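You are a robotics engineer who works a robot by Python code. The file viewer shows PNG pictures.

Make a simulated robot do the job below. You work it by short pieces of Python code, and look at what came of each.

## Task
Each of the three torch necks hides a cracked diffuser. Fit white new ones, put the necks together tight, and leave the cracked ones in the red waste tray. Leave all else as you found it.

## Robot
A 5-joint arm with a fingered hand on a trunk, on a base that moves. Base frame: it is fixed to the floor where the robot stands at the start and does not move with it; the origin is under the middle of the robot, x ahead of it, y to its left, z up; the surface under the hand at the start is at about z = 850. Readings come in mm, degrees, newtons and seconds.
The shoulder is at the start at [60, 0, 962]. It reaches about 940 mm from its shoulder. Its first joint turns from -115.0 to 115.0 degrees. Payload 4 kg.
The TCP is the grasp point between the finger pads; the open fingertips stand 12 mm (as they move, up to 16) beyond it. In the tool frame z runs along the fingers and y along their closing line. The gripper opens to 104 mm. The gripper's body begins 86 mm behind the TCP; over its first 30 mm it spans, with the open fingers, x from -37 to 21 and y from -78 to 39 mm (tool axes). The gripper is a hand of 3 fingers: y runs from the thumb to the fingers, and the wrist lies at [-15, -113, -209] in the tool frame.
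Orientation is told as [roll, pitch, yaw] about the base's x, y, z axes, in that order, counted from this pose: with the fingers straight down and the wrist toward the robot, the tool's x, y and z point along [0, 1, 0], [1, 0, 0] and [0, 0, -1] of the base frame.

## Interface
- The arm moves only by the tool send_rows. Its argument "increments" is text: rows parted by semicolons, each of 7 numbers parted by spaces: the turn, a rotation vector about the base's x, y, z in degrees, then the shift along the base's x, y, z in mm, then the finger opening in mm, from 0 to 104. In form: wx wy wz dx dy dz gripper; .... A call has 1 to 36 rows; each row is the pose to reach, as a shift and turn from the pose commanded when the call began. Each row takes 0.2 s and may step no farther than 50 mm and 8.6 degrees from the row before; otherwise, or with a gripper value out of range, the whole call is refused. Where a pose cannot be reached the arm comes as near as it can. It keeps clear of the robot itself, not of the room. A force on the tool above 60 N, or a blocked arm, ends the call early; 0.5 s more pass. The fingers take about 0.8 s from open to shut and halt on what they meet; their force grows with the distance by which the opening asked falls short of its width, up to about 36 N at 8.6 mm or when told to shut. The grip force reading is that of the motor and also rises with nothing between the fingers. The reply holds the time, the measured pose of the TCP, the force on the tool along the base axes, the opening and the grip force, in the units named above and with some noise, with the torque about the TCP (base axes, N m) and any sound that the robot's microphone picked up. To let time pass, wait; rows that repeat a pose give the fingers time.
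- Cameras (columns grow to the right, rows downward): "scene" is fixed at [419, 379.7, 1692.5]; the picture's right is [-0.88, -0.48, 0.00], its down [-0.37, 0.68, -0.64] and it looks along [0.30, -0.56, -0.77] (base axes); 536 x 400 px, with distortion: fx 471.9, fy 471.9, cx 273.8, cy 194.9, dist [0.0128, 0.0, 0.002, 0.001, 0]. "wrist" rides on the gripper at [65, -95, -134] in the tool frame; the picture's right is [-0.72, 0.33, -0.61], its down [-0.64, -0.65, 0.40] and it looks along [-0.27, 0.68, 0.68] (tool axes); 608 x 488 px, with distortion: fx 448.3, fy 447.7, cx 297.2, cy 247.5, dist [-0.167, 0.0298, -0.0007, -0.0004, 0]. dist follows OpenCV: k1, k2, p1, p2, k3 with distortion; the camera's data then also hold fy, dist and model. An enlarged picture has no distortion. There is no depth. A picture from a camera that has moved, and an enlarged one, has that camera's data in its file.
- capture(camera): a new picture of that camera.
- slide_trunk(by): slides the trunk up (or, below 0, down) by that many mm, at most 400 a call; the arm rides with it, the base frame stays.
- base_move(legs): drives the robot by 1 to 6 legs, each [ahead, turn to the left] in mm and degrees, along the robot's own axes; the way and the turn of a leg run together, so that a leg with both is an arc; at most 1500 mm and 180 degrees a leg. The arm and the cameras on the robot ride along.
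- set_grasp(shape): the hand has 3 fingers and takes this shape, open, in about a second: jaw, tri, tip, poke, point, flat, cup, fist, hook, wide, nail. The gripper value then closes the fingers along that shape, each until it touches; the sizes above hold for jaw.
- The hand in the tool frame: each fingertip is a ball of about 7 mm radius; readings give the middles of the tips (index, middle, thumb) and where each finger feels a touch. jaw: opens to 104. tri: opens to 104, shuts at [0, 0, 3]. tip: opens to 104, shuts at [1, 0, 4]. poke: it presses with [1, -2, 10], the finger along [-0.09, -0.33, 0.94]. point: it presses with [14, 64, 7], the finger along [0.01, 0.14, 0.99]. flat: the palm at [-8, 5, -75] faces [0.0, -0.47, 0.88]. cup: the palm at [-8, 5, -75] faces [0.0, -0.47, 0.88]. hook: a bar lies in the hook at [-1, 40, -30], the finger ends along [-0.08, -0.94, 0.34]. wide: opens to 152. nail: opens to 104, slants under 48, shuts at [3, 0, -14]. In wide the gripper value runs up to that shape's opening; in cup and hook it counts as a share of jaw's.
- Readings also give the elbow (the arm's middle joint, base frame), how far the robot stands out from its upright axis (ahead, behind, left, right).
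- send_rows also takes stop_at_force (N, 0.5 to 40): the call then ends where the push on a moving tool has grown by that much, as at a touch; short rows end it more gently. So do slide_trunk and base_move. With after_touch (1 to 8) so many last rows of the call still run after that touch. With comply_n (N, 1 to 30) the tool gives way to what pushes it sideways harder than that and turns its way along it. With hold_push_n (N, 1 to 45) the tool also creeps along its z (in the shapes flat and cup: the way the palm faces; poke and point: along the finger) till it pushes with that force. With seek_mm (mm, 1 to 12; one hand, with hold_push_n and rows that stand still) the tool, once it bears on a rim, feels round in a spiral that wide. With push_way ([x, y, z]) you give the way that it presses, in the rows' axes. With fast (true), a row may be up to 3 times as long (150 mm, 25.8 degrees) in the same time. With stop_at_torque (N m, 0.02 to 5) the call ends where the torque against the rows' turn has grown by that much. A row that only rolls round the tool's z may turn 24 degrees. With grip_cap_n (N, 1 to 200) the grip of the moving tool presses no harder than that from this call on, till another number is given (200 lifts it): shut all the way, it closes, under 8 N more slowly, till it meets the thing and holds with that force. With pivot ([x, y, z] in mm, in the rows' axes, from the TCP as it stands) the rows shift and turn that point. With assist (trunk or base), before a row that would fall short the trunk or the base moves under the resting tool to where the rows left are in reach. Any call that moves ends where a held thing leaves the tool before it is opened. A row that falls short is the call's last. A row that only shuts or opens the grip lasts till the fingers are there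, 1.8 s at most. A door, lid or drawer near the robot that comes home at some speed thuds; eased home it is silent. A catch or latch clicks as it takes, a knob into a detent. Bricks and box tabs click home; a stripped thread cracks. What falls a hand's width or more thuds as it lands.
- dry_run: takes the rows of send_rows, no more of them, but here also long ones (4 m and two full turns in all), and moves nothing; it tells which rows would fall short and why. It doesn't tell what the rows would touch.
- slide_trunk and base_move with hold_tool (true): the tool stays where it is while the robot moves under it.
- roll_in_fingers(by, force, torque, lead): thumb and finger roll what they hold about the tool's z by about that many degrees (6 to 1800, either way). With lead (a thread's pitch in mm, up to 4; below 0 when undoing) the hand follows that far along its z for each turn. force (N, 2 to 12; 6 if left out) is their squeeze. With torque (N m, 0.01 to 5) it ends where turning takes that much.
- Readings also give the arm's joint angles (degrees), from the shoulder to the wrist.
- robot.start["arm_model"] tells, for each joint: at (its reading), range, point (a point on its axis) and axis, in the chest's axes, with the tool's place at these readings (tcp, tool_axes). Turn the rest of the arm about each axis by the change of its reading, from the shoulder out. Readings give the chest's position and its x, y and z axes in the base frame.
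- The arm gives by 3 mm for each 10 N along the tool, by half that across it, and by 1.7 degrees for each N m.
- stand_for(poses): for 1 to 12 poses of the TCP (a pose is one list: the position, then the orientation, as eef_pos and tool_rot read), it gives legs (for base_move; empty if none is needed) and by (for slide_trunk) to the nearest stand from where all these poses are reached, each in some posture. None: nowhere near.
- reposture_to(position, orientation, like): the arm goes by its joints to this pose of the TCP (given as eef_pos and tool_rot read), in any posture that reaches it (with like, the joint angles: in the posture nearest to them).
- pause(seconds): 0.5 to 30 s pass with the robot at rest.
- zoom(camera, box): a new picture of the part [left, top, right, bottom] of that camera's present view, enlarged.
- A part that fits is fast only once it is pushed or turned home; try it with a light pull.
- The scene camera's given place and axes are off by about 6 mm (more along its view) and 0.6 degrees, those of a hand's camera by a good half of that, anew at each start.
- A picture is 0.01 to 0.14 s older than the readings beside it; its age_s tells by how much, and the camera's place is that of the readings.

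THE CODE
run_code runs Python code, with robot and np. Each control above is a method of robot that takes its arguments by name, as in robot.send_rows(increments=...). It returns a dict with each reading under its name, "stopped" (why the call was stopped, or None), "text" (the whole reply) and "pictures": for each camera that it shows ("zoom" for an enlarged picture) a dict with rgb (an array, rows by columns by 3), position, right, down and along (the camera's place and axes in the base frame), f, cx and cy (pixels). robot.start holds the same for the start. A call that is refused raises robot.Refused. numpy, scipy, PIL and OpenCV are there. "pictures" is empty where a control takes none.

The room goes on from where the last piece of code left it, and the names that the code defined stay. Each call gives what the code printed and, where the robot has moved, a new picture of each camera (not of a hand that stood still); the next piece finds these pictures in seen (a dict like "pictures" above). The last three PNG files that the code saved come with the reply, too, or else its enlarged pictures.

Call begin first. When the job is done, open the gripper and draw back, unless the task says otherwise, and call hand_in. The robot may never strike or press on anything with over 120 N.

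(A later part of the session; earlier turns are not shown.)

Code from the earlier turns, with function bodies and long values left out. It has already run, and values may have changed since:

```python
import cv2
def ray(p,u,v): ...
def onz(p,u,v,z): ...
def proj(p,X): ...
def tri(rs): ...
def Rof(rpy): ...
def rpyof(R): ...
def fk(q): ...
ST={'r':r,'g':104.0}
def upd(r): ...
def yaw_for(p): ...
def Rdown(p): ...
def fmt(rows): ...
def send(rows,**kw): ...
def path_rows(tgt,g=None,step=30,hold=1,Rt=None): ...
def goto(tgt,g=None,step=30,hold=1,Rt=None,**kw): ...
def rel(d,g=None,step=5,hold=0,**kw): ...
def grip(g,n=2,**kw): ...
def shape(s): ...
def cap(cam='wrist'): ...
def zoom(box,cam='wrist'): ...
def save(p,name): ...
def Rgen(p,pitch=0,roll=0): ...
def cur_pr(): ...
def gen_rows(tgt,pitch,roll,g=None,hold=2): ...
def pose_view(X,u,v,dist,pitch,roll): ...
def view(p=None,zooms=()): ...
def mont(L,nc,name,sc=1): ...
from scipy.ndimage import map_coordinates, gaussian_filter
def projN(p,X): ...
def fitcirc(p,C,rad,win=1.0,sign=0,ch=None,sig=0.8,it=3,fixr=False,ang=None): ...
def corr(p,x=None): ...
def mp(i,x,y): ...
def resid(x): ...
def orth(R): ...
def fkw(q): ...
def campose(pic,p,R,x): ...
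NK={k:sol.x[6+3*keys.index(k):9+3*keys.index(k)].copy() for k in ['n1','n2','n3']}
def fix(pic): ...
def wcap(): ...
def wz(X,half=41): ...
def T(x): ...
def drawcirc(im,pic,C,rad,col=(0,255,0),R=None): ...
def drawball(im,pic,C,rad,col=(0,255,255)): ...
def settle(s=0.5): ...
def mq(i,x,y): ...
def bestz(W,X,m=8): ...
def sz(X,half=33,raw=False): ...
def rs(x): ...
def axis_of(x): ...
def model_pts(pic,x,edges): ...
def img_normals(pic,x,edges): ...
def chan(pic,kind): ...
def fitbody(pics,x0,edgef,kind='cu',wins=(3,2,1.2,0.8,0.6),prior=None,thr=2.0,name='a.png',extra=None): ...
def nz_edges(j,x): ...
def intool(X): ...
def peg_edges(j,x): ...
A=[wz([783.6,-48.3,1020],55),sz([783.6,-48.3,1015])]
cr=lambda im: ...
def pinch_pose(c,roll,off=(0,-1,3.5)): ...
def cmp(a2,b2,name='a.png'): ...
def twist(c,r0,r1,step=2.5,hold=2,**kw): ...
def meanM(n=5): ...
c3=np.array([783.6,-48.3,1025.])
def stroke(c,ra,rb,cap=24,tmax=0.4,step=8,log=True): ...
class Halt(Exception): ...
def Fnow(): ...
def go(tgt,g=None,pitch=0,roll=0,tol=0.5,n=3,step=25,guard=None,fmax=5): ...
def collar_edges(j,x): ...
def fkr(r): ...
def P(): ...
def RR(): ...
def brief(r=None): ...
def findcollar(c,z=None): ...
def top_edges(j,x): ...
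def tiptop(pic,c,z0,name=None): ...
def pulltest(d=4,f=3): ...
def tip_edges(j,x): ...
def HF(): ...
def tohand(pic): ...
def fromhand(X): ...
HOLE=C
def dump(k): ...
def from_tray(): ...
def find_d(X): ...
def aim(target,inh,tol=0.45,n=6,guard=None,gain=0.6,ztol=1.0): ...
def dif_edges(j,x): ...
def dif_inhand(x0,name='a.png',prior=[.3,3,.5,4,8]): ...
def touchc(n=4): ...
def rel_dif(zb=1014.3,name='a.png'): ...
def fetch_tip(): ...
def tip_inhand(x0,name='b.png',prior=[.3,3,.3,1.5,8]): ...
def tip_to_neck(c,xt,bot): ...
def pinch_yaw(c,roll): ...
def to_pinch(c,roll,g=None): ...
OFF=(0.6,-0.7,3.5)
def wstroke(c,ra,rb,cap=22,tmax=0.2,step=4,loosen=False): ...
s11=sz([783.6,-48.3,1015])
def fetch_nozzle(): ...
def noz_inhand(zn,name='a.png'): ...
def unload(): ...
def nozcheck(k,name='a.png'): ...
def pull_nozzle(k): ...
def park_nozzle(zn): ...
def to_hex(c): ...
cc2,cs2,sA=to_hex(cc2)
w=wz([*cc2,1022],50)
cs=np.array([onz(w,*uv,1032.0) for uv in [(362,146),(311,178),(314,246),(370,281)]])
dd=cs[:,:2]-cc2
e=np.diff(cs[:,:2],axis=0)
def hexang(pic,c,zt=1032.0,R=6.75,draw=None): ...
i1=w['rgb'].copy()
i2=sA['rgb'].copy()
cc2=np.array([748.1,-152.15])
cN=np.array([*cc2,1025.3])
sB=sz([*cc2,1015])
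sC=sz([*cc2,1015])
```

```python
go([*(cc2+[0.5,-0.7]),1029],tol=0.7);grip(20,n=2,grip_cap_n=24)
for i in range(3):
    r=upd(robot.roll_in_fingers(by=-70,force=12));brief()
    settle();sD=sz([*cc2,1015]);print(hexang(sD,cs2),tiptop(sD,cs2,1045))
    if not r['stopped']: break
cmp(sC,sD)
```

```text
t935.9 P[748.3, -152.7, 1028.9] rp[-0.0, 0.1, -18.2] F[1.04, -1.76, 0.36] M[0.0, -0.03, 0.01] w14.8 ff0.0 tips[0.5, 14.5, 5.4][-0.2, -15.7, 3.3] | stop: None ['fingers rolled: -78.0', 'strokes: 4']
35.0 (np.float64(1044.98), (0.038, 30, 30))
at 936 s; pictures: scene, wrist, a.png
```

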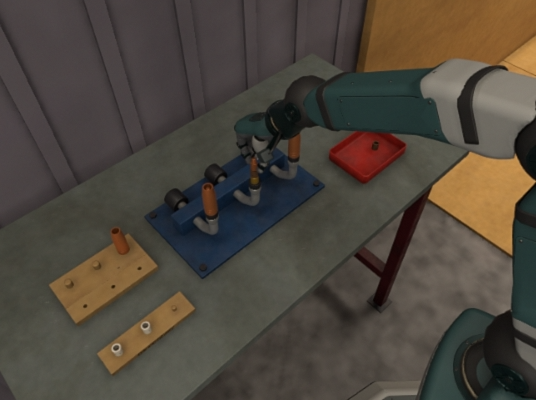

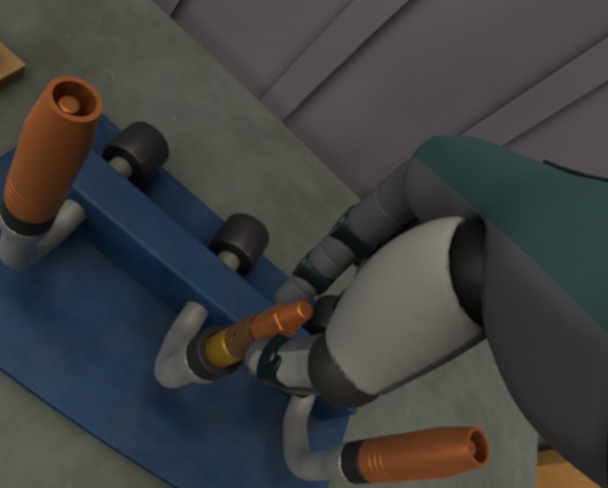

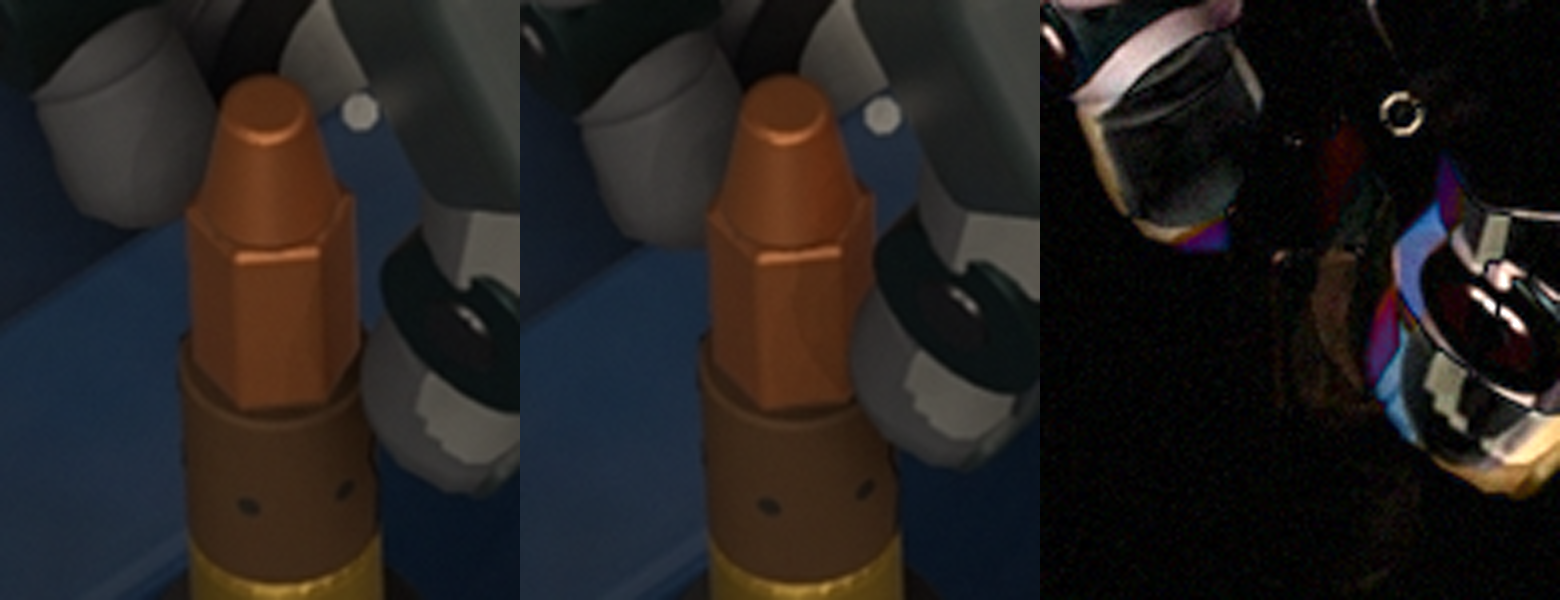

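```python
def wstroke(c,ra,rb,cap=22,tmax=0.2,step=4,loosen=False,tloose=0.095):
    grip(24,n=2);to_pinch(c,ra);grip(0,n=4,grip_cap_n=cap);settle()
    n=int(np.ceil(abs(rb-ra)/step));rs=np.linspace(ra,rb,n+1);out=[];sg=np.sign(rb-ra);why='end'
    def rep(tag):
        for i in range(2):
            Fm=settle()['mean force'];Fm=np.array(Fm)
            if np.linalg.norm(Fm)<1.5: break
            d=np.clip(Fm*0.25,-1.2,1.2);send([[0,0,0,*d,ST['g']]]*2)
        M,Fm=meanM(4);r=ST['r'];tp=r['fingertips']
        print(' roll',tag,'Mz',round(M[2],3),'F',Fm.round(1),'tips',tp[0],tp[2],[l for l in r['text'].split('\n') if 'heard' in l]);return M,Fm,tp
    M,Fm,tp=rep(round(ra));out.append(M[2]*sg)
    for r0,r1 in zip(rs[:-1],rs[1:]):
        r=twist(c,r0,r1,stop_at_force=12)
        if 'heard' in r['text']: print(r['text'])
        if r['stopped']: why='stop';break
        M,Fm,tp=rep(round(r1));out.append(M[2]*sg)
        if np.linalg.norm(Fm)>8: why='force';break
        if out[-1]>tmax: why='torque';break
        if tp[0][1]-tp[2][1]<17 or abs(tp[0][0]-tp[2][0])>8: why='slip';break
        if loosen and max(out)>0.118 and out[-1]<tloose: why='loose';break
    grip(14,n=2,grip_cap_n=8);grip(24,n=3);settle()
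    if np.linalg.norm(Fnow())>2: brief();raise Halt('not free')
    to_pinch(c,0);print(why,'peak',round(max(out),3))
    return out
wstroke(cN,42,-2,cap=22,tmax=0.3,loosen=True)
sE=sz([*cc2,1015]);print(hexang(sE,cs2),tiptop(sE,cs2,1045));cmp(sD,sE)
```

```text
roll 42 Mz -0.008 F [0.2 1.2 0. ] tips [1.5, 8.6, 3.2] [0.8, -12.4, 2.0] []
 roll 38 Mz -0.048 F [1.1 1.4 0.9] tips [1.5, 8.6, 3.2] [0.8, -12.4, 2.0] []
 roll 34 Mz -0.09 F [1.9 0.5 0.6] tips [1.3, 8.4, 2.9] [0.8, -12.4, 2.0] []
 roll 30 Mz -0.112 F [-1.4  0.5  0.2] tips [1.1, 9.1, 4.0] [-0.1, -11.9, 1.3] []
 roll 26 Mz -0.05 F [ 4.4 -9.1 -1.5] tips [1.5, 6.3, 4.5] [-5.2, 2.8, -2.5] []
force peak 0.112
35.0 (np.float64(1045.0), (0.054, 28, 30))
at 974 s; pictures: scene, wrist, a.png
```

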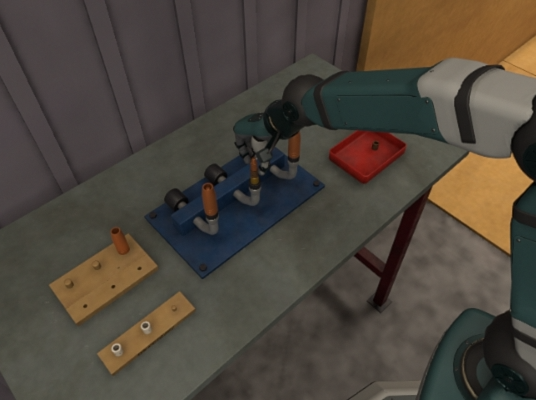

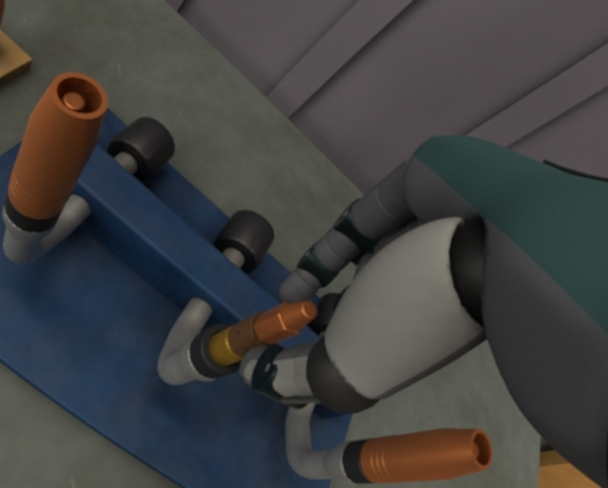

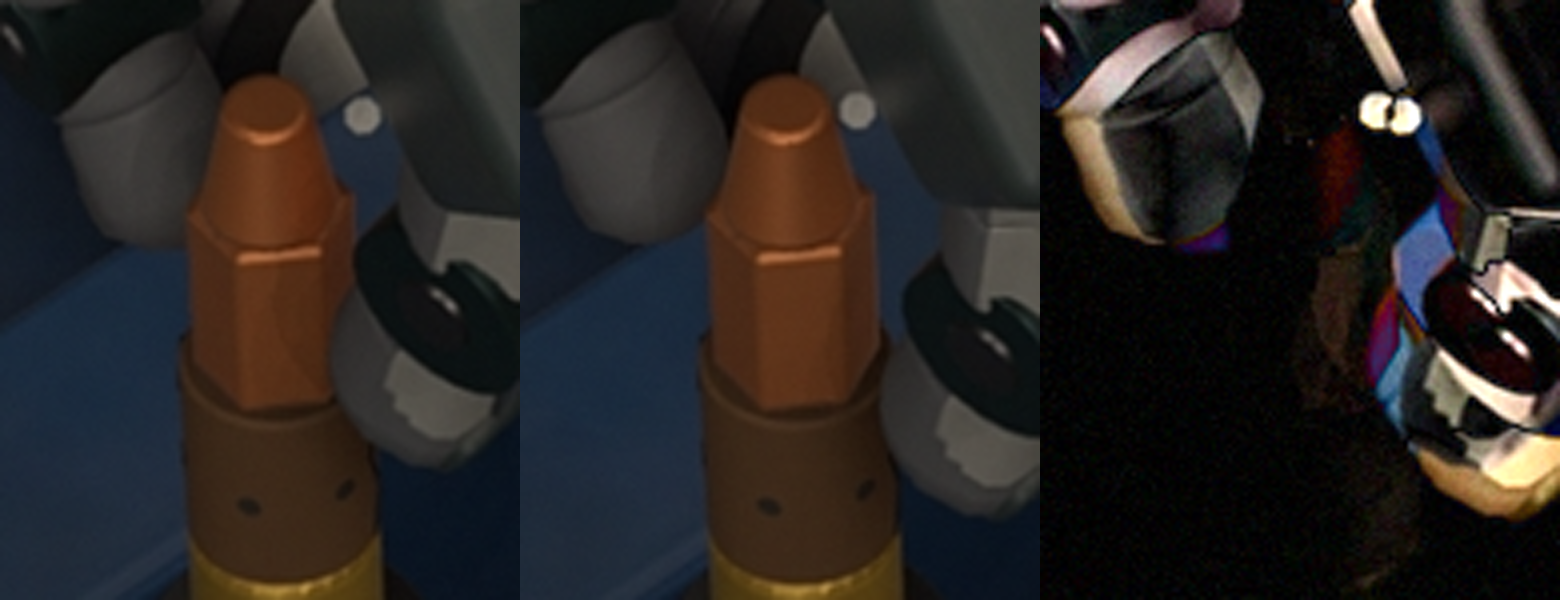

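```python
go([*(cc2+[0.5,-0.7]),1028.5],tol=0.7);grip(20,n=2,grip_cap_n=26);brief()
r=upd(robot.roll_in_fingers(by=-60,force=12,torque=0.3));brief()
settle();sF=sz([*cc2,1015]);print(hexang(sF,cs2),tiptop(sF,cs2,1045));cmp(sE,sF)
```

```text
t978.6 P[748.6, -151.6, 1028.6] rp[-0.3, 0.0, -17.6] F[0.78, -0.15, 0.13] M[0.04, 0.01, 0.01] w17.0 ff1.7 tips[0.8, 12.9, 4.5][-0.8, -14.5, 2.1] | stop: None ['touch: [[0.2, 7.6, 4.3], -, -]']
t978.6 P[748.6, -151.6, 1028.6] rp[-0.3, 0.0, -17.6] F[0.1, -0.2, 0.7] M[0.01, 0.0, 0.0] w17.0 ff1.9 tips[0.8, 12.9, 4.5][-0.8, -14.5, 2.1] | stop: thumb and finger are shut, and hold nothing between them ['touch: [[-0.2, 7.2, 4.3], -, -]', 'fingers rolled: 0.0', 'strokes: 0']
37.0 (np.float64(1045.06), (0.044, 30, 30))
at 979 s; pictures: scene, wrist, a.png
```

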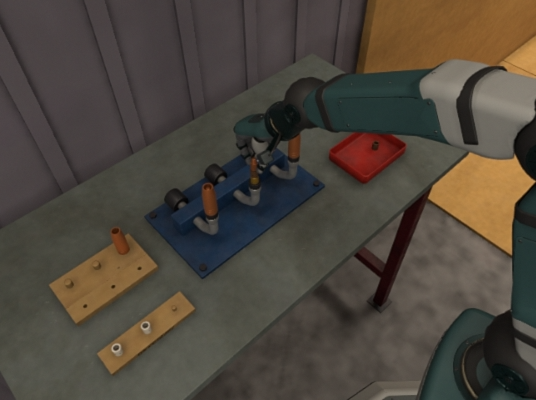

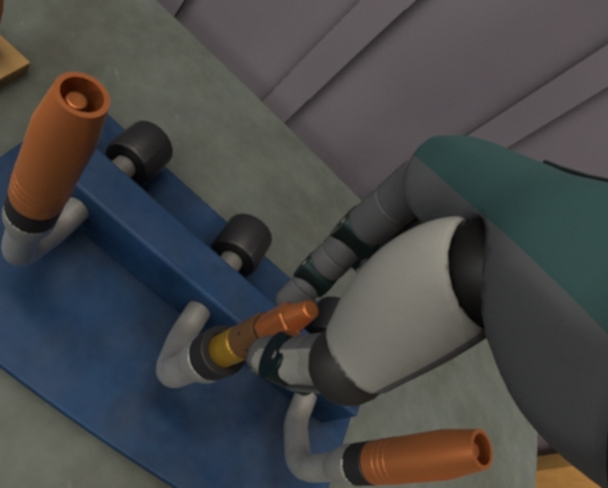

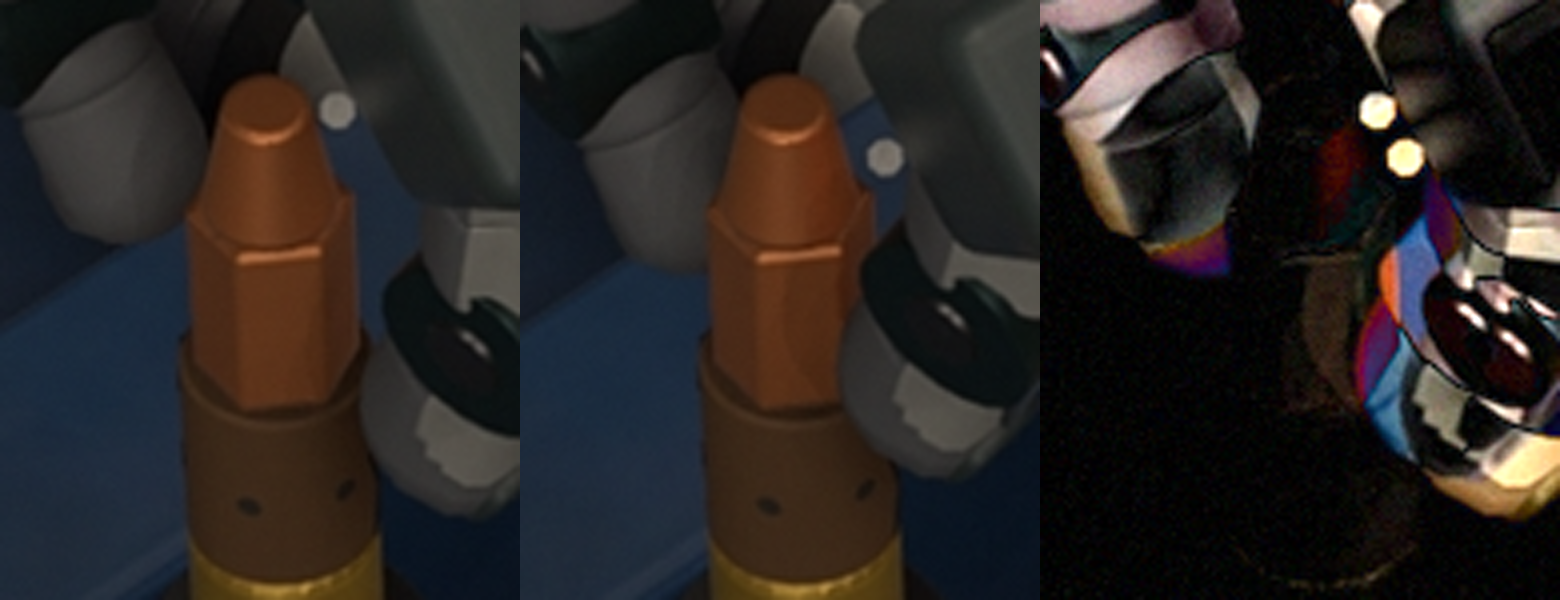

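```python
grip(26,n=3);go([*(cc2+[0.3,-0.7]),1028.5],tol=0.7);settle();brief()
r=upd(robot.roll_in_fingers(by=-60,force=12,torque=0.3));brief()
settle();sF=sz([*cc2,1015]);print(hexang(sF,cs2),tiptop(sF,cs2,1045));cmp(sE,sF)
```

```text
t982.9 P[748.0, -153.0, 1028.8] rp[0.0, 0.4, -18.2] F[0.07, 0.25, 0.42] M[0.01, 0.02, 0.01] w26.4 ff0.1 tips[0.3, 20.2, 4.4][-0.2, -20.8, 3.0] | stop: None 
t1020.0 P[751.8, -169.4, 1026.0] rp[3.9, 0.5, -25.3] F[0.4, 1.0, -0.6] M[0.03, -0.01, -0.01] w27.6 ff0.1 tips[0.0, 21.2, 4.4][-0.7, -22.5, 2.9] | stop: it turns too hard, or the strokes slip, at about 0.01 N m ['fingers rolled: -38.0', 'strokes: 2']
36.0 (np.float64(1045.12), (0.087, 23, 30))
at 1021 s; pictures: scene, wrist, a.png
```

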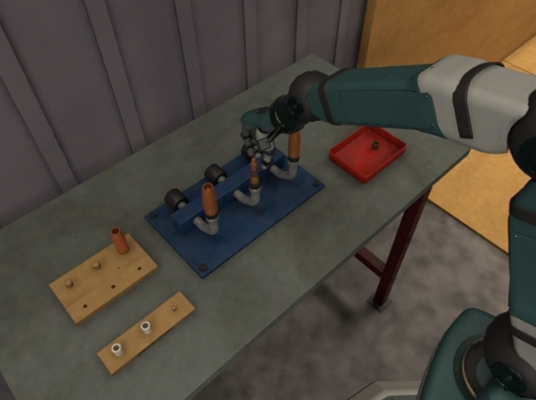

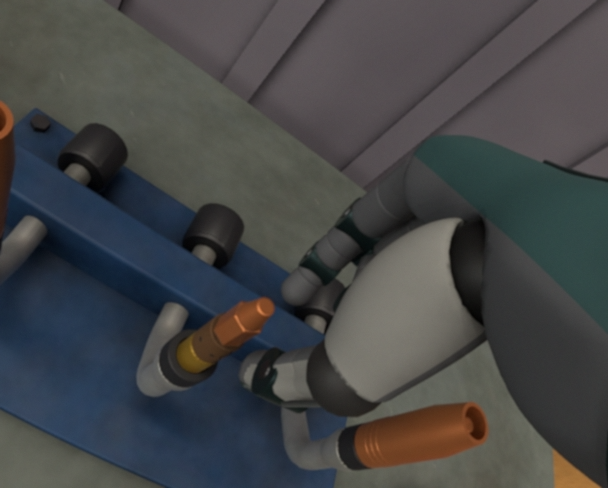

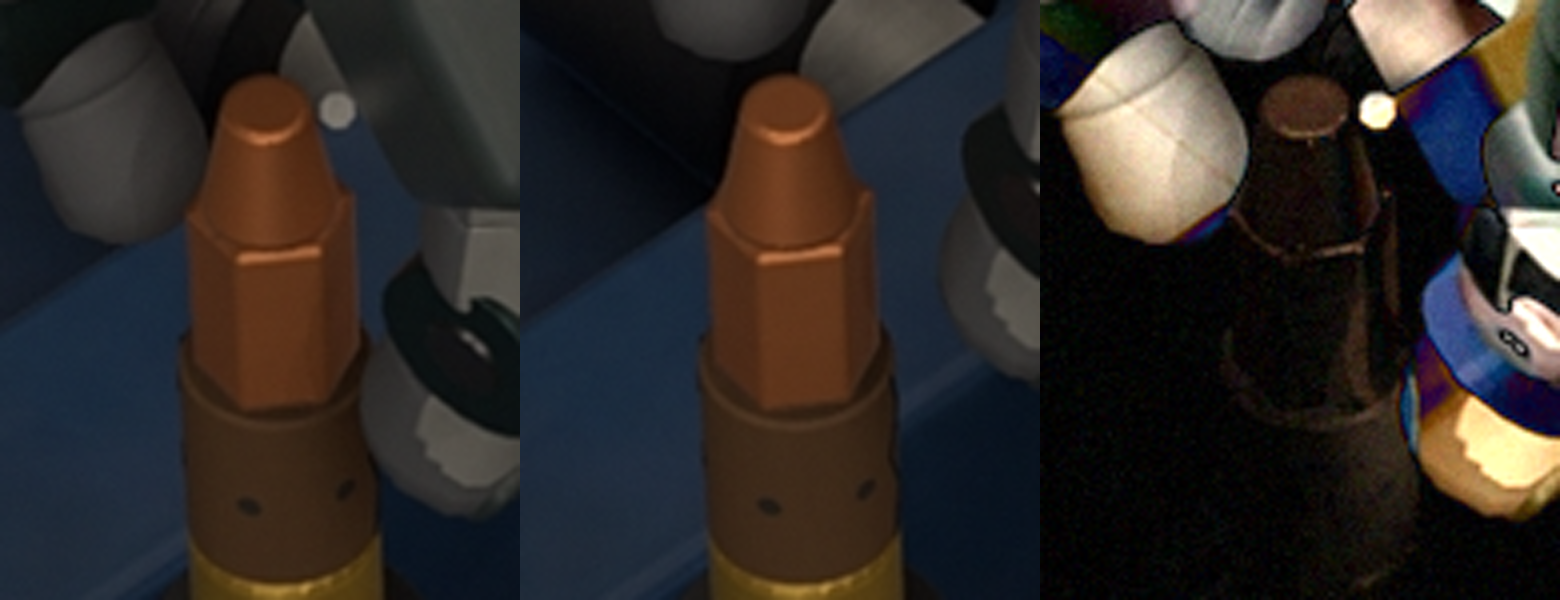

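```python
rel([0,0,35],step=6,hold=1,stop_at_force=5);brief()
go([*(cc2+[0.5,-0.7]),1062]);settle();print(findcollar(cc2))
for ro in [-20,-40,-48,-56]:
    p,R,pi=pinch_pose(cN,ro,OFF)
    pts=np.array([[24,-78,-86],[24,39,-86],[24,-78,-129],[24,39,-129],[45,-113,-209],[85,-95,-134],[85,-75,-114],[24,40,-40],[24,-50,-40]])
    Wp=p+pts@R.T
    print(ro,'yaw',round(pinch_yaw(cN,ro),1),'tilt',round(np.degrees(np.arccos(-R[2,2])),1),'gap to left nozzle top',np.linalg.norm(Wp-NK['n3'],axis=1).round(0),'min z',Wp[:,2].round(0))
```

```text
t1022.3 P[751.6, -170.3, 1062.1] rp[3.8, 0.4, -25.3] F[-0.2, -0.6, -0.7] M[-0.01, 0.0, 0.01] w26.3 ff0.1 tips[0.2, 19.9, 3.3][-0.6, -20.7, 2.6] | stop: None 
(array([ 749.18833707, -151.45708715]), (0.073, 86, 88))
-20 yaw -0.6 tilt 12.4 gap to left nozzle top [141.  87. 160. 115. 230. 160. 132.  74. 111.] min z [1108. 1108. 1150. 1150. 1223. 1142. 1122. 1063. 1063.]
-40 yaw 15.9 tilt 26.8 gap to left nozzle top [150.  60. 164.  89. 233. 175. 149.  55. 123.] min z [1095. 1095. 1133. 1133. 1195. 1110. 1092. 1054. 1054.]
-48 yaw 22.0 tilt 33.8 gap to left nozzle top [155.  53. 167.  82. 236. 183. 158.  50. 127.] min z [1087. 1087. 1122. 1122. 1177. 1093. 1076. 1048. 1048.]
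-56 yaw 27.6 tilt 41.7 gap to left nozzle top [159.  49. 171.  79. 241. 192. 167.  49. 132.] min z [1077. 1077. 1109. 1109. 1154. 1072. 1057. 1042. 1042.]
at 1026 s; pictures: scene, wrist, 1075_zoom.png
```

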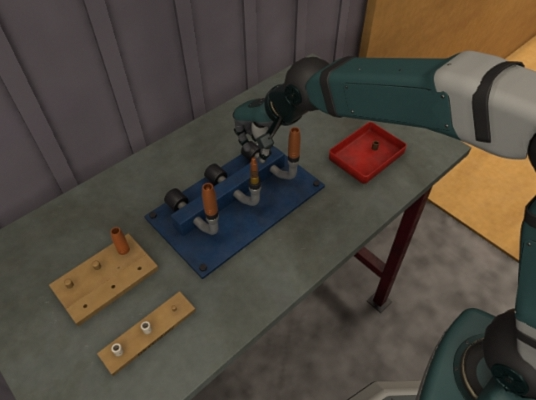

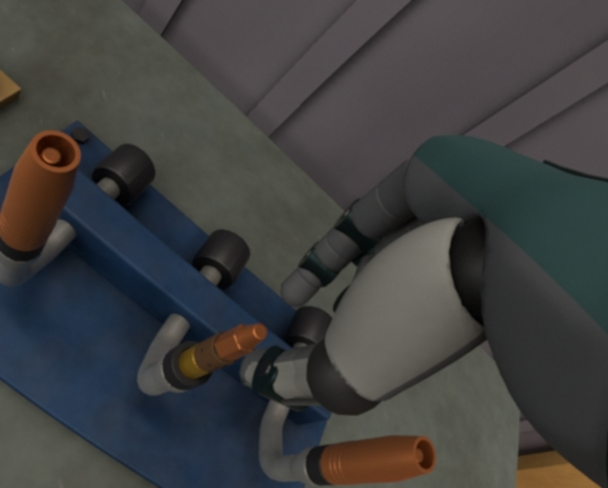

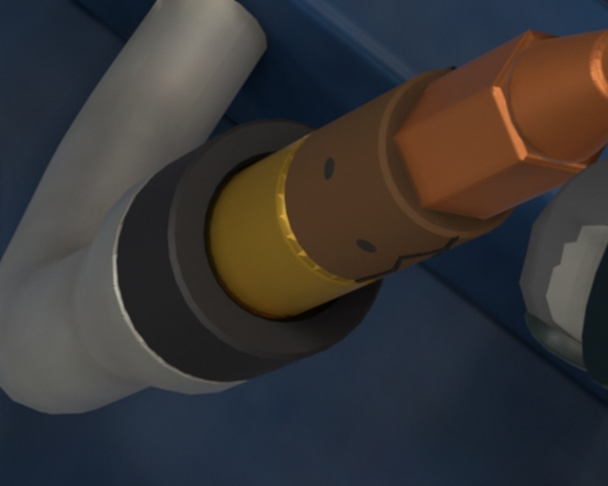

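```python
def centre_pinch(c,n=4,tol=0.4):
    for i in range(n):
        settle();cc,info=findcollar(c[:2]);e=np.r_[cc,c[2]]-T(OFF)
        if info[1]<40 or np.linalg.norm(e)>3: print('poor collar fit',cc,info,e);break
        if np.linalg.norm(e[:2])<tol or i==n-1: break
        send([[0,0,0,*(e*0.7),ST['g']]]*3)
    print('pinch off by',e.round(2),info)
def wstroke(c,ra,rb,cap=22,tmax=0.2,step=4,loosen=False,tloose=0.095,relief=0.0):
    grip(24,n=2);to_pinch(c,ra);centre_pinch(c);grip(0,n=4,grip_cap_n=cap);settle()
    n=int(np.ceil(abs(rb-ra)/step));rs=np.linspace(ra,rb,n+1);out=[];sg=np.sign(rb-ra);why='end'
    def rep(tag):
        if relief:
            Fm=np.array(settle()['mean force'])
            if np.linalg.norm(Fm)>3: send([[0,0,0,*np.clip(Fm*relief,-0.6,0.6),ST['g']]]*2)
        M,Fm=meanM(4);r=ST['r'];tp=r['fingertips']
        print(' roll',tag,'Mz',round(M[2],3),'F',Fm.round(1),'tips',tp[0],tp[2],'touch',r.get('touch'),[l for l in r['text'].split('\n') if 'heard' in l]);return M,Fm,tp
    M,Fm,tp=rep(round(ra));out.append(M[2]*sg)
    for r0,r1 in zip(rs[:-1],rs[1:]):
        r=twist(c,r0,r1,stop_at_force=10)
        if 'heard' in r['text']: print(r['text'])
        if r['stopped']: why='stop';break
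        M,Fm,tp=rep(round(r1));out.append(M[2]*sg)
        if np.linalg.norm(Fm)>8: why='force';break
        if out[-1]>tmax: why='torque';break
        if tp[0][1]-tp[2][1]<17 or abs(tp[0][0]-tp[2][0])>8: why='slip';break
        if loosen and max(out)>0.118 and out[-1]<tloose: why='loose';break
    grip(14,n=2,grip_cap_n=8);grip(24,n=3);settle()
    if np.linalg.norm(Fnow())>2: brief();raise Halt('not free')
    to_pinch(c,0);print(why,'peak',round(max(out),3))
    return out
cc2=np.array([748.4,-152.0]);cN=np.array([*cc2,1025.3])
go([*(cc2+[0.5,-0.7]),1029],guard=4,tol=1)
wstroke(cN,-16,-56,cap=22,tmax=0.3,loosen=True,relief=0.12)
sG=sz([*cc2,1015]);print(hexang(sG,cs2),tiptop(sG,cs2,1045));save(cr(sG['rgb']),'a.png')
```

```text
pinch off by [-0.13  0.37  0.31] (0.082, 87, 88)
 roll -16 Mz 0.052 F [ 1.3 -0.7 -0.1] tips [1.1, 9.5, 4.1] [0.0, -12.3, 2.1] touch [[0.5, 5.8, 4.3], None, [0.6, -6.6, 1.5]] []
 roll -20 Mz 0.01 F [ 1.7 -0.3  0.1] tips [1.1, 9.5, 4.1] [2.2, -12.2, 1.6] touch [[0.7, 4.7, 4.2], None, [2.5, -6.8, 2.5]] []
 roll -24 Mz 0.005 F [ 1.7 -1.6  0.1] tips [0.9, 8.9, 4.0] [0.9, -11.0, 1.7] touch [[1.4, 5.4, 3.2], None, [2.1, -7.5, 2.2]] []
 roll -28 Mz 0.01 F [ 2.4 -1.6 -0.2] tips [0.9, 8.9, 4.0] [2.6, -10.6, 1.6] touch [[2.0, 5.3, 3.5], None, [1.2, -6.9, 1.9]] []
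 roll -32 Mz -0.035 F [ 2.4 -0.4  0.2] tips [0.9, 8.9, 4.0] [0.0, -11.1, 2.0] touch [[1.4, 4.8, 4.1], None, [0.9, -6.0, 2.3]] []
 roll -36 Mz -0.1 F [3.  0.3 0.1] tips [2.2, 8.6, 4.0] [1.8, -10.6, 1.8] touch [[2.1, 5.4, 3.9], None, [1.0, -6.1, 2.8]] []
 roll -40 Mz -0.085 F [ 3.1  1.  -0.2] tips [1.6, 9.7, 4.1] [1.8, -10.6, 1.8] touch [[1.9, 6.5, 4.0], None, [1.7, -5.5, 2.8]] []
 roll -44 Mz -0.128 F [2.4 1.5 0. ] tips [1.6, 9.7, 4.1] [0.9, -11.5, 2.3] touch [[2.6, 4.4, 3.7], None, [1.0, -7.3, 2.4]] []
 roll -48 Mz -0.112 F [2.2 2.7 0.1] tips [1.6, 9.7, 4.1] [-0.3, -11.1, 2.4] touch [[1.8, 5.0, 3.8], None, [0.1, -7.4, 2.7]] []
 roll -52 Mz -0.102 F [2.6 0.2 0.1] tips [2.2, 9.3, 3.5] [0.2, -11.1, 1.6] touch [[1.9, 4.3, 3.6], None, [-1.3, -7.4, 2.6]] []
 roll -56 Mz -0.07 F [ 2.5 -0.5  0.1] tips [1.3, 8.0, 3.8] [0.6, -11.7, 2.6] touch [[1.0, 5.2, 4.7], None, [0.0, -6.6, 2.5]] []
loose peak 0.128
49.0 (np.float64(1045.09), (0.082, 27, 30))
at 1087 s; pictures: scene, wrist, a.png
```

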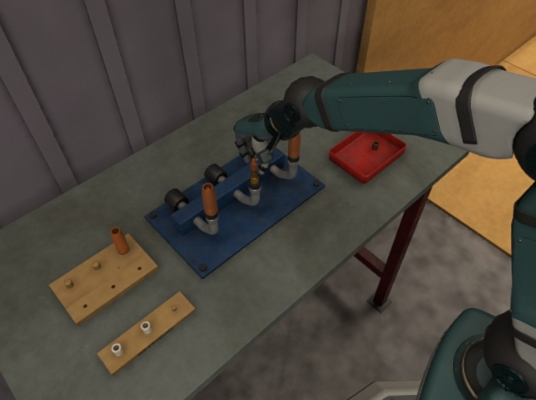

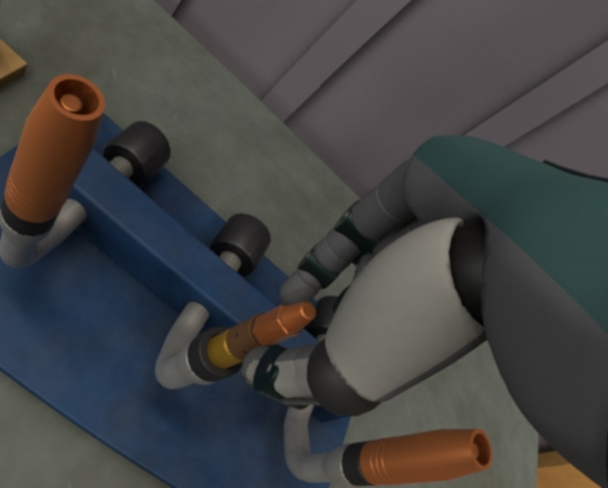

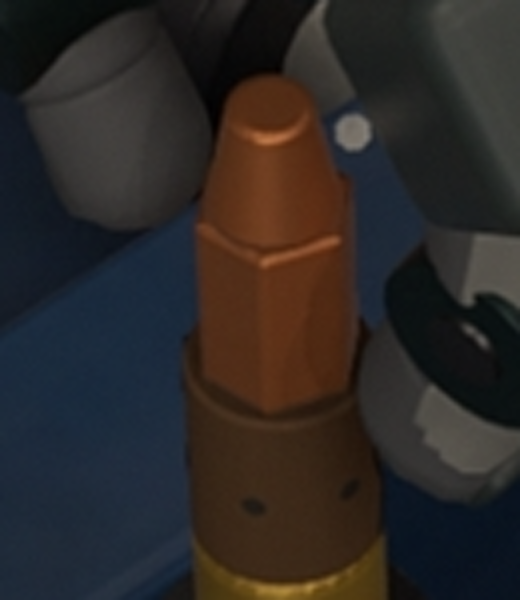

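```python
def at_hex(c,z):
    aim([c[0],c[1],z],[-0.7,0.6,-3.5],tol=0.6,n=4)
def roll(by,force):
    r=upd(robot.roll_in_fingers(by=by,force=force));brief();settle()
    if 'hold nothing' in str(r['stopped']):
        grip(24,n=3);settle();r=upd(robot.roll_in_fingers(by=by,force=force));brief();settle()
    return r
at_hex(cc2,1025.3);grip(24,n=2,grip_cap_n=14)
roll(-100,12);s=sz([*cc2,1015]);h0=1045.0;h,info=tiptop(s,cs2,h0+0.4);print(h,info,hexang(s,cs2));ims=[cr(s['rgb'])]
if h>h0+0.2:
    grip(24,n=2,grip_cap_n=8)
    for i in range(3):
        at_hex(cc2,1025.3+h-h0+0.5);roll(-330,5)
        s=sz([*cc2,1015]);h,info=tiptop(s,cs2,h+1.1);print('rise',round(h-h0,2),info);ims.append(cr(s['rgb']))
mont(ims,4,'a.png',0.8)
```

```text
aim err [ 0.01 -0.21 -0.11] its 0
t1095.4 P[748.7, -152.8, 1028.9] rp[-0.1, 0.1, -17.9] F[1.0, -1.2, 0.11] M[-0.03, 0.02, 0.01] w13.5 ff0.0 tips[4.0, 13.8, 5.0][-3.0, -16.3, 4.4] | stop: None ['fingers rolled: -109.0', 'strokes: 2']
1045.29 (0.044, 30, 30) 47.0
aim err [ 0.01 -0.21  0.68] its 0
t1121.8 P[748.8, -152.7, 1028.9] rp[-0.1, 0.1, -17.9] F[-0.55, -0.09, 0.17] M[-0.03, -0.01, -0.03] w20.9 ff0.1 tips[0.8, 15.3, 3.6][0.1, -17.5, 1.2] | stop: None ['fingers rolled: -329.0', 'strokes: 11']
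rise 1.63 (0.043, 30, 30)
aim err [ 0.91  0.49 -0.77] its 3
t1150.4 P[748.2, -153.4, 1032.3] rp[-0.1, 0.1, -18.0] F[0.24, -0.27, 0.22] M[-0.02, -0.03, 0.04] w14.8 ff0.0 tips[1.9, 15.3, 4.6][-0.1, -16.7, 3.2] | stop: None ['fingers rolled: -328.0', 'strokes: 11']
rise 2.96 (0.042, 30, 30)
aim err [-0.18 -0.21  0.15] its 1
t1175.4 P[748.8, -152.6, 1031.5] rp[-0.1, 0.1, -18.0] F[-0.77, 0.04, -0.06] M[-0.01, -0.02, -0.02] w19.2 ff0.1 tips[1.7, 15.0, 3.9][-0.6, -17.0, 3.0] | stop: None ['fingers rolled: -330.0', 'strokes: 10']
rise 4.26 (0.044, 30, 30)
at 1176 s; pictures: scene, wrist, a.png
```

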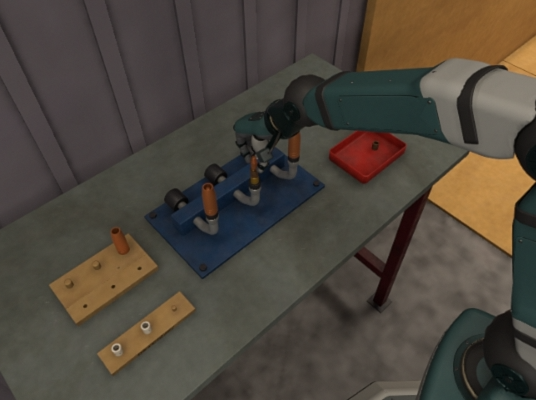

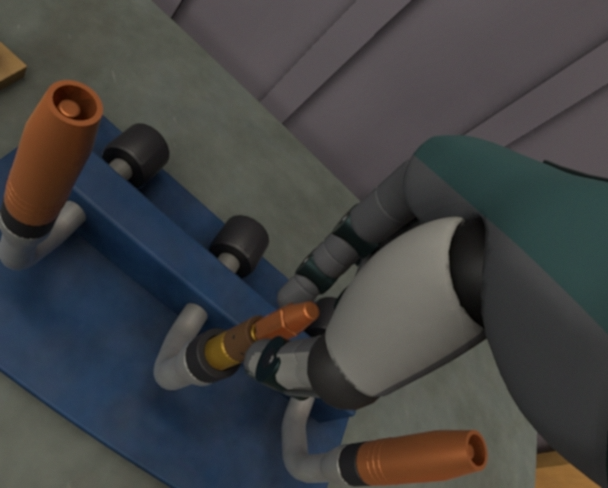

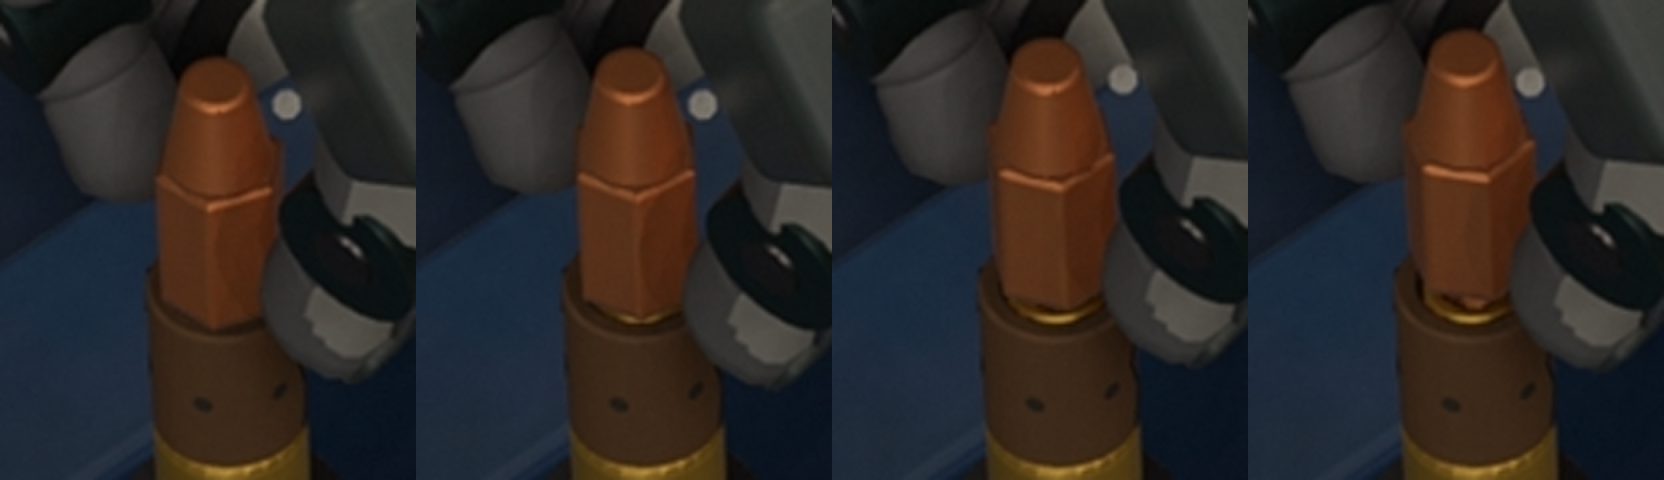

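```python
print(hexang(s,cs2,1036.2));grip(22,n=2)
at_hex(cc2,1030);zt=1044.5+4.1-P()[2]
ok,dz=pulltest();print(ok,dz);brief()
if ok:
    r=rel([0,0,8],step=1,stop_at_force=3);brief()
    if not r['stopped']:
        rel([0,0,14],step=2,stop_at_force=3);settle();brief();print(touchc())
        xt,bot=tip_inhand([-0.8,0.8,zt+0.5,0,0],name='a.png')
```

```text
18.0
aim err [-0.13 -0.23  0.08] its 2
True 3.7
t1182.3 P[749.3, -152.7, 1037.2] rp[-0.1, 0.1, -17.9] F[-0.32, -0.24, -0.25] M[0.01, 0.0, -0.02] w8.2 ff6.4 tips[1.0, 9.8, 4.3][1.2, -11.6, 3.3] | stop: None ['touch: [[1.8, 5.4, 3.9], -, [0.8, -6.4, 2.7]]']
t1184.1 P[749.3, -152.7, 1044.9] rp[-0.1, 0.1, -18.0] F[-0.1, 0.1, 0.0] M[-0.02, -0.01, -0.01] w8.2 ff5.9 tips[1.0, 9.8, 4.3][1.2, -11.6, 3.3] | stop: None ['touch: [[0.2, 5.1, 4.1], -, [1.4, -6.3, 3.3]]']
t1186.5 P[749.4, -152.7, 1058.8] rp[-0.1, 0.2, -18.0] F[0.17, -0.07, -0.13] M[-0.02, 0.02, 0.0] w8.2 ff6.2 tips[1.0, 9.8, 4.3][1.2, -11.6, 3.3] | stop: None ['touch: [[1.2, 4.4, 3.9], -, [0.6, -6.7, 3.4]]']
[ 1.3125 -0.6625  3.625 ]
tip in hand [-0.83  2.23 17.01  1.1   0.3 ] (0.053, 42, 45) bottom [ -1.55   2.03 -20.58]
at 1189 s; pictures: scene, wrist, a.png
```

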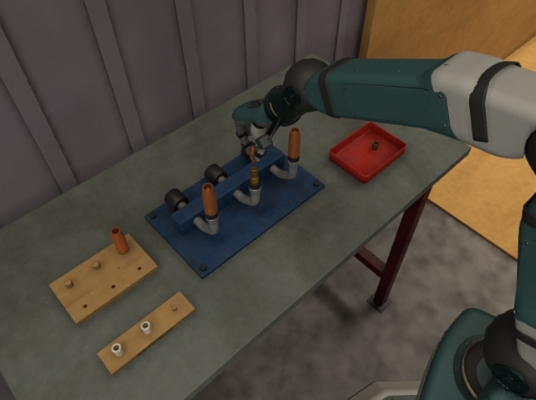

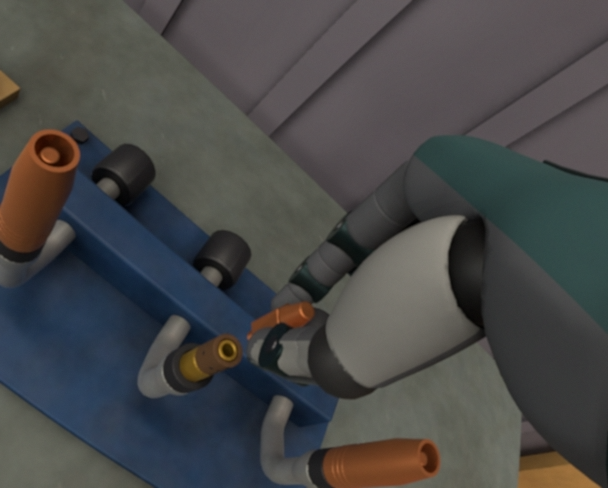

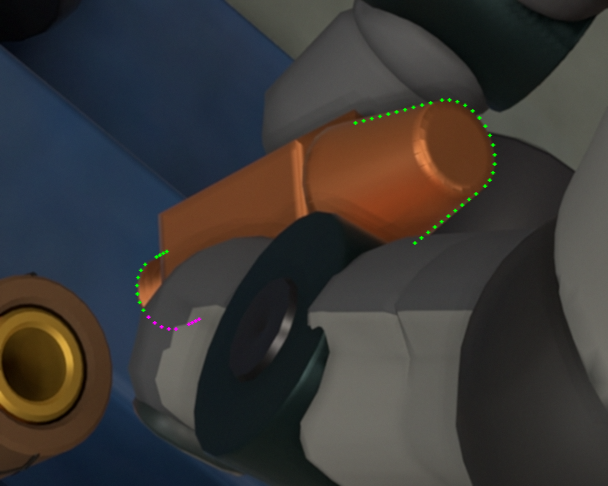

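```python
def park_tip(xt):
    global HOLE
    p=P();go([p[0],p[1],1100],n=0,step=12);go([840,-10,1100],n=0);go([907,131,1000],n=0,step=20);go([909.5,130,908],step=12,tol=1);settle();brief()
    xt,bot=tip_inhand([-0.8,xt[1],xt[2],0,0])
    z=wz(HOLE,41);C,rad,e,n=fitcirc(z,HOLE,3.85,win=2.5,sign=1,it=5);print('hole',C.round(2),rad,e,n);HOLE=C
    aim(HOLE+[0,0,2.5],bot);brief()
    rel([0,0,-13],step=1,stop_at_force=2.5);settle();brief();zb=fromhand(bot)[2];print('stem end',fromhand(bot).round(1))
    mont([wz(HOLE+[0,0,8],41),sz(HOLE+[0,0,10])],2,'a.png')
    return zb,xt,bot
zb,xt,bot=park_tip(xt)
```

```text
t1197.1 P[909.3, 130.3, 908.6] rp[-0.1, -0.1, 9.7] F[0.35, 0.02, -0.47] M[0.0, -0.01, 0.03] w8.8 ff5.3 tips[1.1, 11.7, 4.2][0.9, -12.5, 2.4] | stop: None ['touch: [[1.0, 6.1, 4.0], -, [1.0, -6.5, 3.1]]']
tip in hand [-0.77  1.9  17.3   0.45  1.09] (0.062, 40, 45) bottom [ -1.07   1.19 -20.29]
hole [909.3  131.44 865.  ] 3.9134245533298384 0.024817825455922815 90
aim err [0.38 0.03 0.03] its 3
t1200.0 P[910.2, 130.4, 887.8] rp[-0.1, 0.0, 9.7] F[-0.34, 0.26, -0.48] M[-0.03, -0.02, 0.01] w8.8 ff5.5 tips[1.1, 11.7, 4.2][0.9, -12.5, 2.4] | stop: None ['touch: [[1.5, 6.3, 4.0], -, [1.0, -5.9, 3.1]]']
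t1203.5 P[910.6, 130.5, 878.4] rp[-0.1, -0.1, 9.7] F[0.05, -0.31, 0.82] M[-0.01, -0.02, 0.02] w8.9 ff5.8 tips[1.2, 10.1, 3.5][0.9, -12.5, 2.4] | stop: None ['touch: [[0.1, 6.2, 4.3], -, [1.0, -6.0, 3.2]]']
stem end [909.4 131.5 858.1]
at 1204 s; pictures: scene, wrist, b.png, a.png
```

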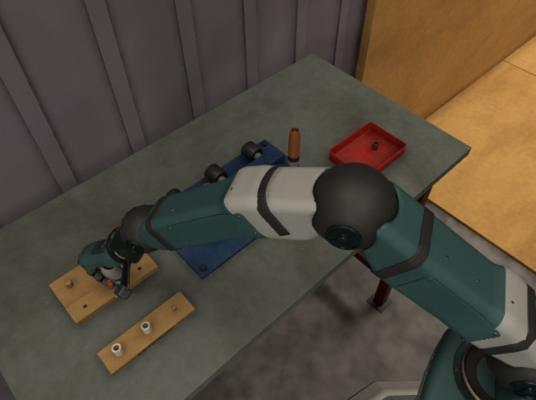

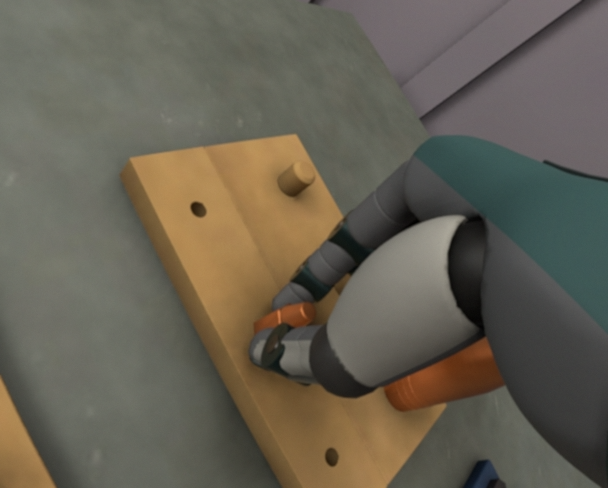

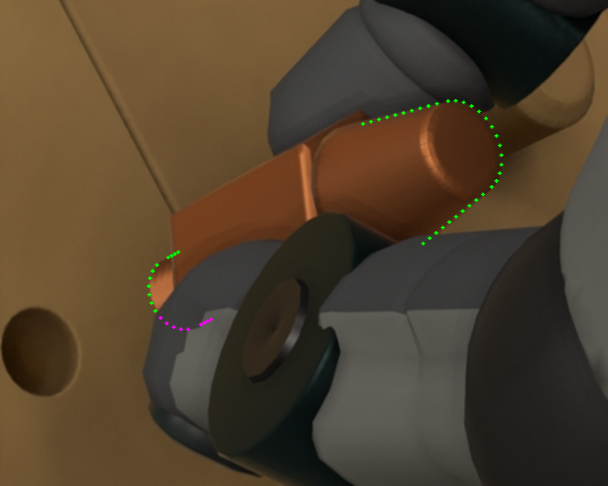

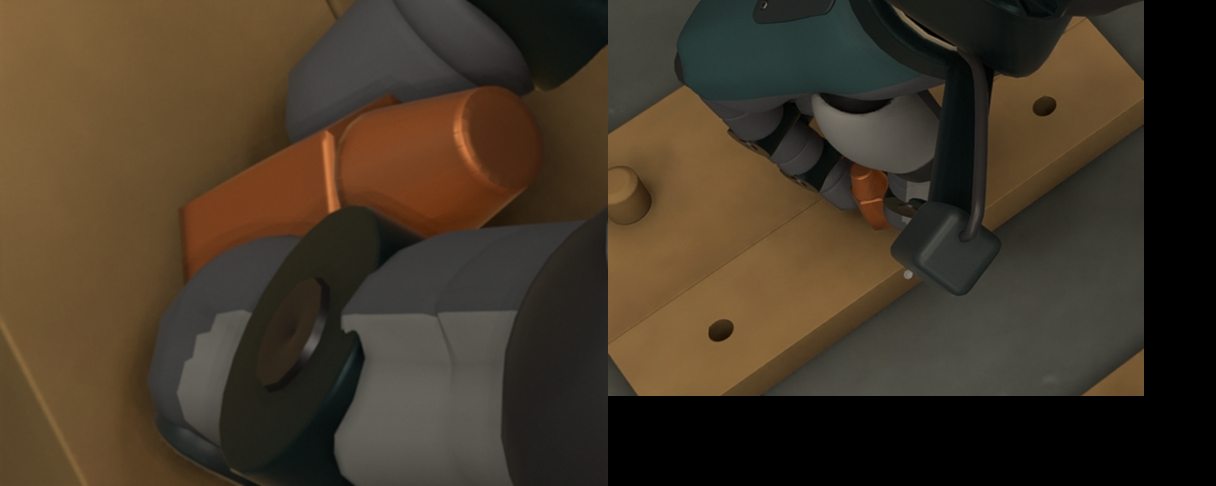

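```python
def release_tip():
    grip(16,n=2);grip(26,n=2);rel([0,0,35],step=6,hold=1);settle();brief();return wz(HOLE+[0,0,18],41)
def take_old(c):
    go([900,125,1000],n=0);go([840,20,1085],n=0);grip(30,n=2);go([c[0]+1,c[1],1085],n=0);go([c[0]+1,c[1]-0.5,1045],tol=1);settle()
    cc,info=findcollar(c);print(cc,info)
    aim([*cc,1007],[-0.7,0.6,-3.5],guard=4,tol=0.6);brief()
    grip(0,n=4,grip_cap_n=6);settle();brief()
    r=rel([0,0,30],step=2,stop_at_force=4);settle();brief()
    if r['stopped']: raise Halt('old diffuser stuck')
    return wz(T([0,0,20]),60)
i1=release_tip();i2=take_old(cc2);mont([i1,i2],2,'b.png')
t=ST['r'].get('touch')
if t and t[0] and t[2]: dump(0)
```

```text
t1208.0 P[911.0, 130.6, 912.0] rp[-0.1, -0.1, 9.7] F[0.11, -0.01, -0.24] M[0.01, 0.0, -0.03] w25.6 ff0.0 tips[-0.2, 19.5, 4.8][0.6, -21.3, 2.9] | stop: None 
[ 748.75887224 -151.51786158] (0.08, 86, 88)
aim err [0.4  0.2  0.34] its 2
t1219.4 P[748.8, -152.5, 1010.2] rp[-0.1, 0.1, -18.0] F[0.17, -0.15, 0.01] M[0.0, 0.05, -0.02] w28.7 ff0.0 tips[-1.0, 21.5, 4.1][-0.2, -22.5, 3.2] | stop: None 
t1222.1 P[748.9, -152.6, 1010.1] rp[-0.1, 0.1, -18.0] F[0.82, -0.65, 0.19] M[-0.02, -0.02, 0.0] w10.9 ff3.6 tips[0.5, 11.7, 5.1][0.4, -15.4, 2.7] | stop: None ['touch: [[2.2, 6.4, 4.4], -, [1.2, -9.1, 3.2]]']
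t1226.2 P[748.8, -151.4, 1039.4] rp[0.0, 0.1, -18.0] F[0.09, 0.07, -0.15] M[0.01, -0.03, 0.02] w12.8 ff2.4 tips[1.4, 10.7, 3.7][0.5, -15.9, 2.4] | stop: None ['touch: [[1.6, 5.2, 3.8], -, [1.6, -10.6, 3.2]]']
t1234.2 P[604.8, -453.5, 903.7] rp[0.0, -0.3, -52.1] F[-0.09, -0.53, -0.07] M[-0.01, -0.03, -0.02] w12.4 ff2.8 tips[1.0, 12.0, 3.4][-0.4, -14.9, 2.6] | stop: None ['touch: [[2.9, 6.8, 4.0], -, [1.9, -9.6, 2.5]]']
t1237.6 P[605.8, -453.1, 868.8] rp[0.1, -0.4, -52.1] F[-0.4, -0.1, 0.5] M[-0.01, 0.03, -0.01] w11.0 ff3.5 tips[0.9, 11.5, 3.5][0.8, -14.9, 3.2] | stop: stopped in row 15: the force on the tool changed by as much as was ask ['touch: [[2.3, 6.0, 3.9], -, [2.6, -8.6, 2.9]]']
t1242.1 P[605.4, -452.4, 917.6] rp[0.1, -0.3, -52.1] F[0.02, -0.2, -0.02] M[-0.02, -0.02, 0.01] w28.9 ff0.1 tips[0.0, 20.8, 3.1][-0.3, -23.4, 2.5] | stop: None
at 1242 s; pictures: scene, wrist, b.png, a.png
```

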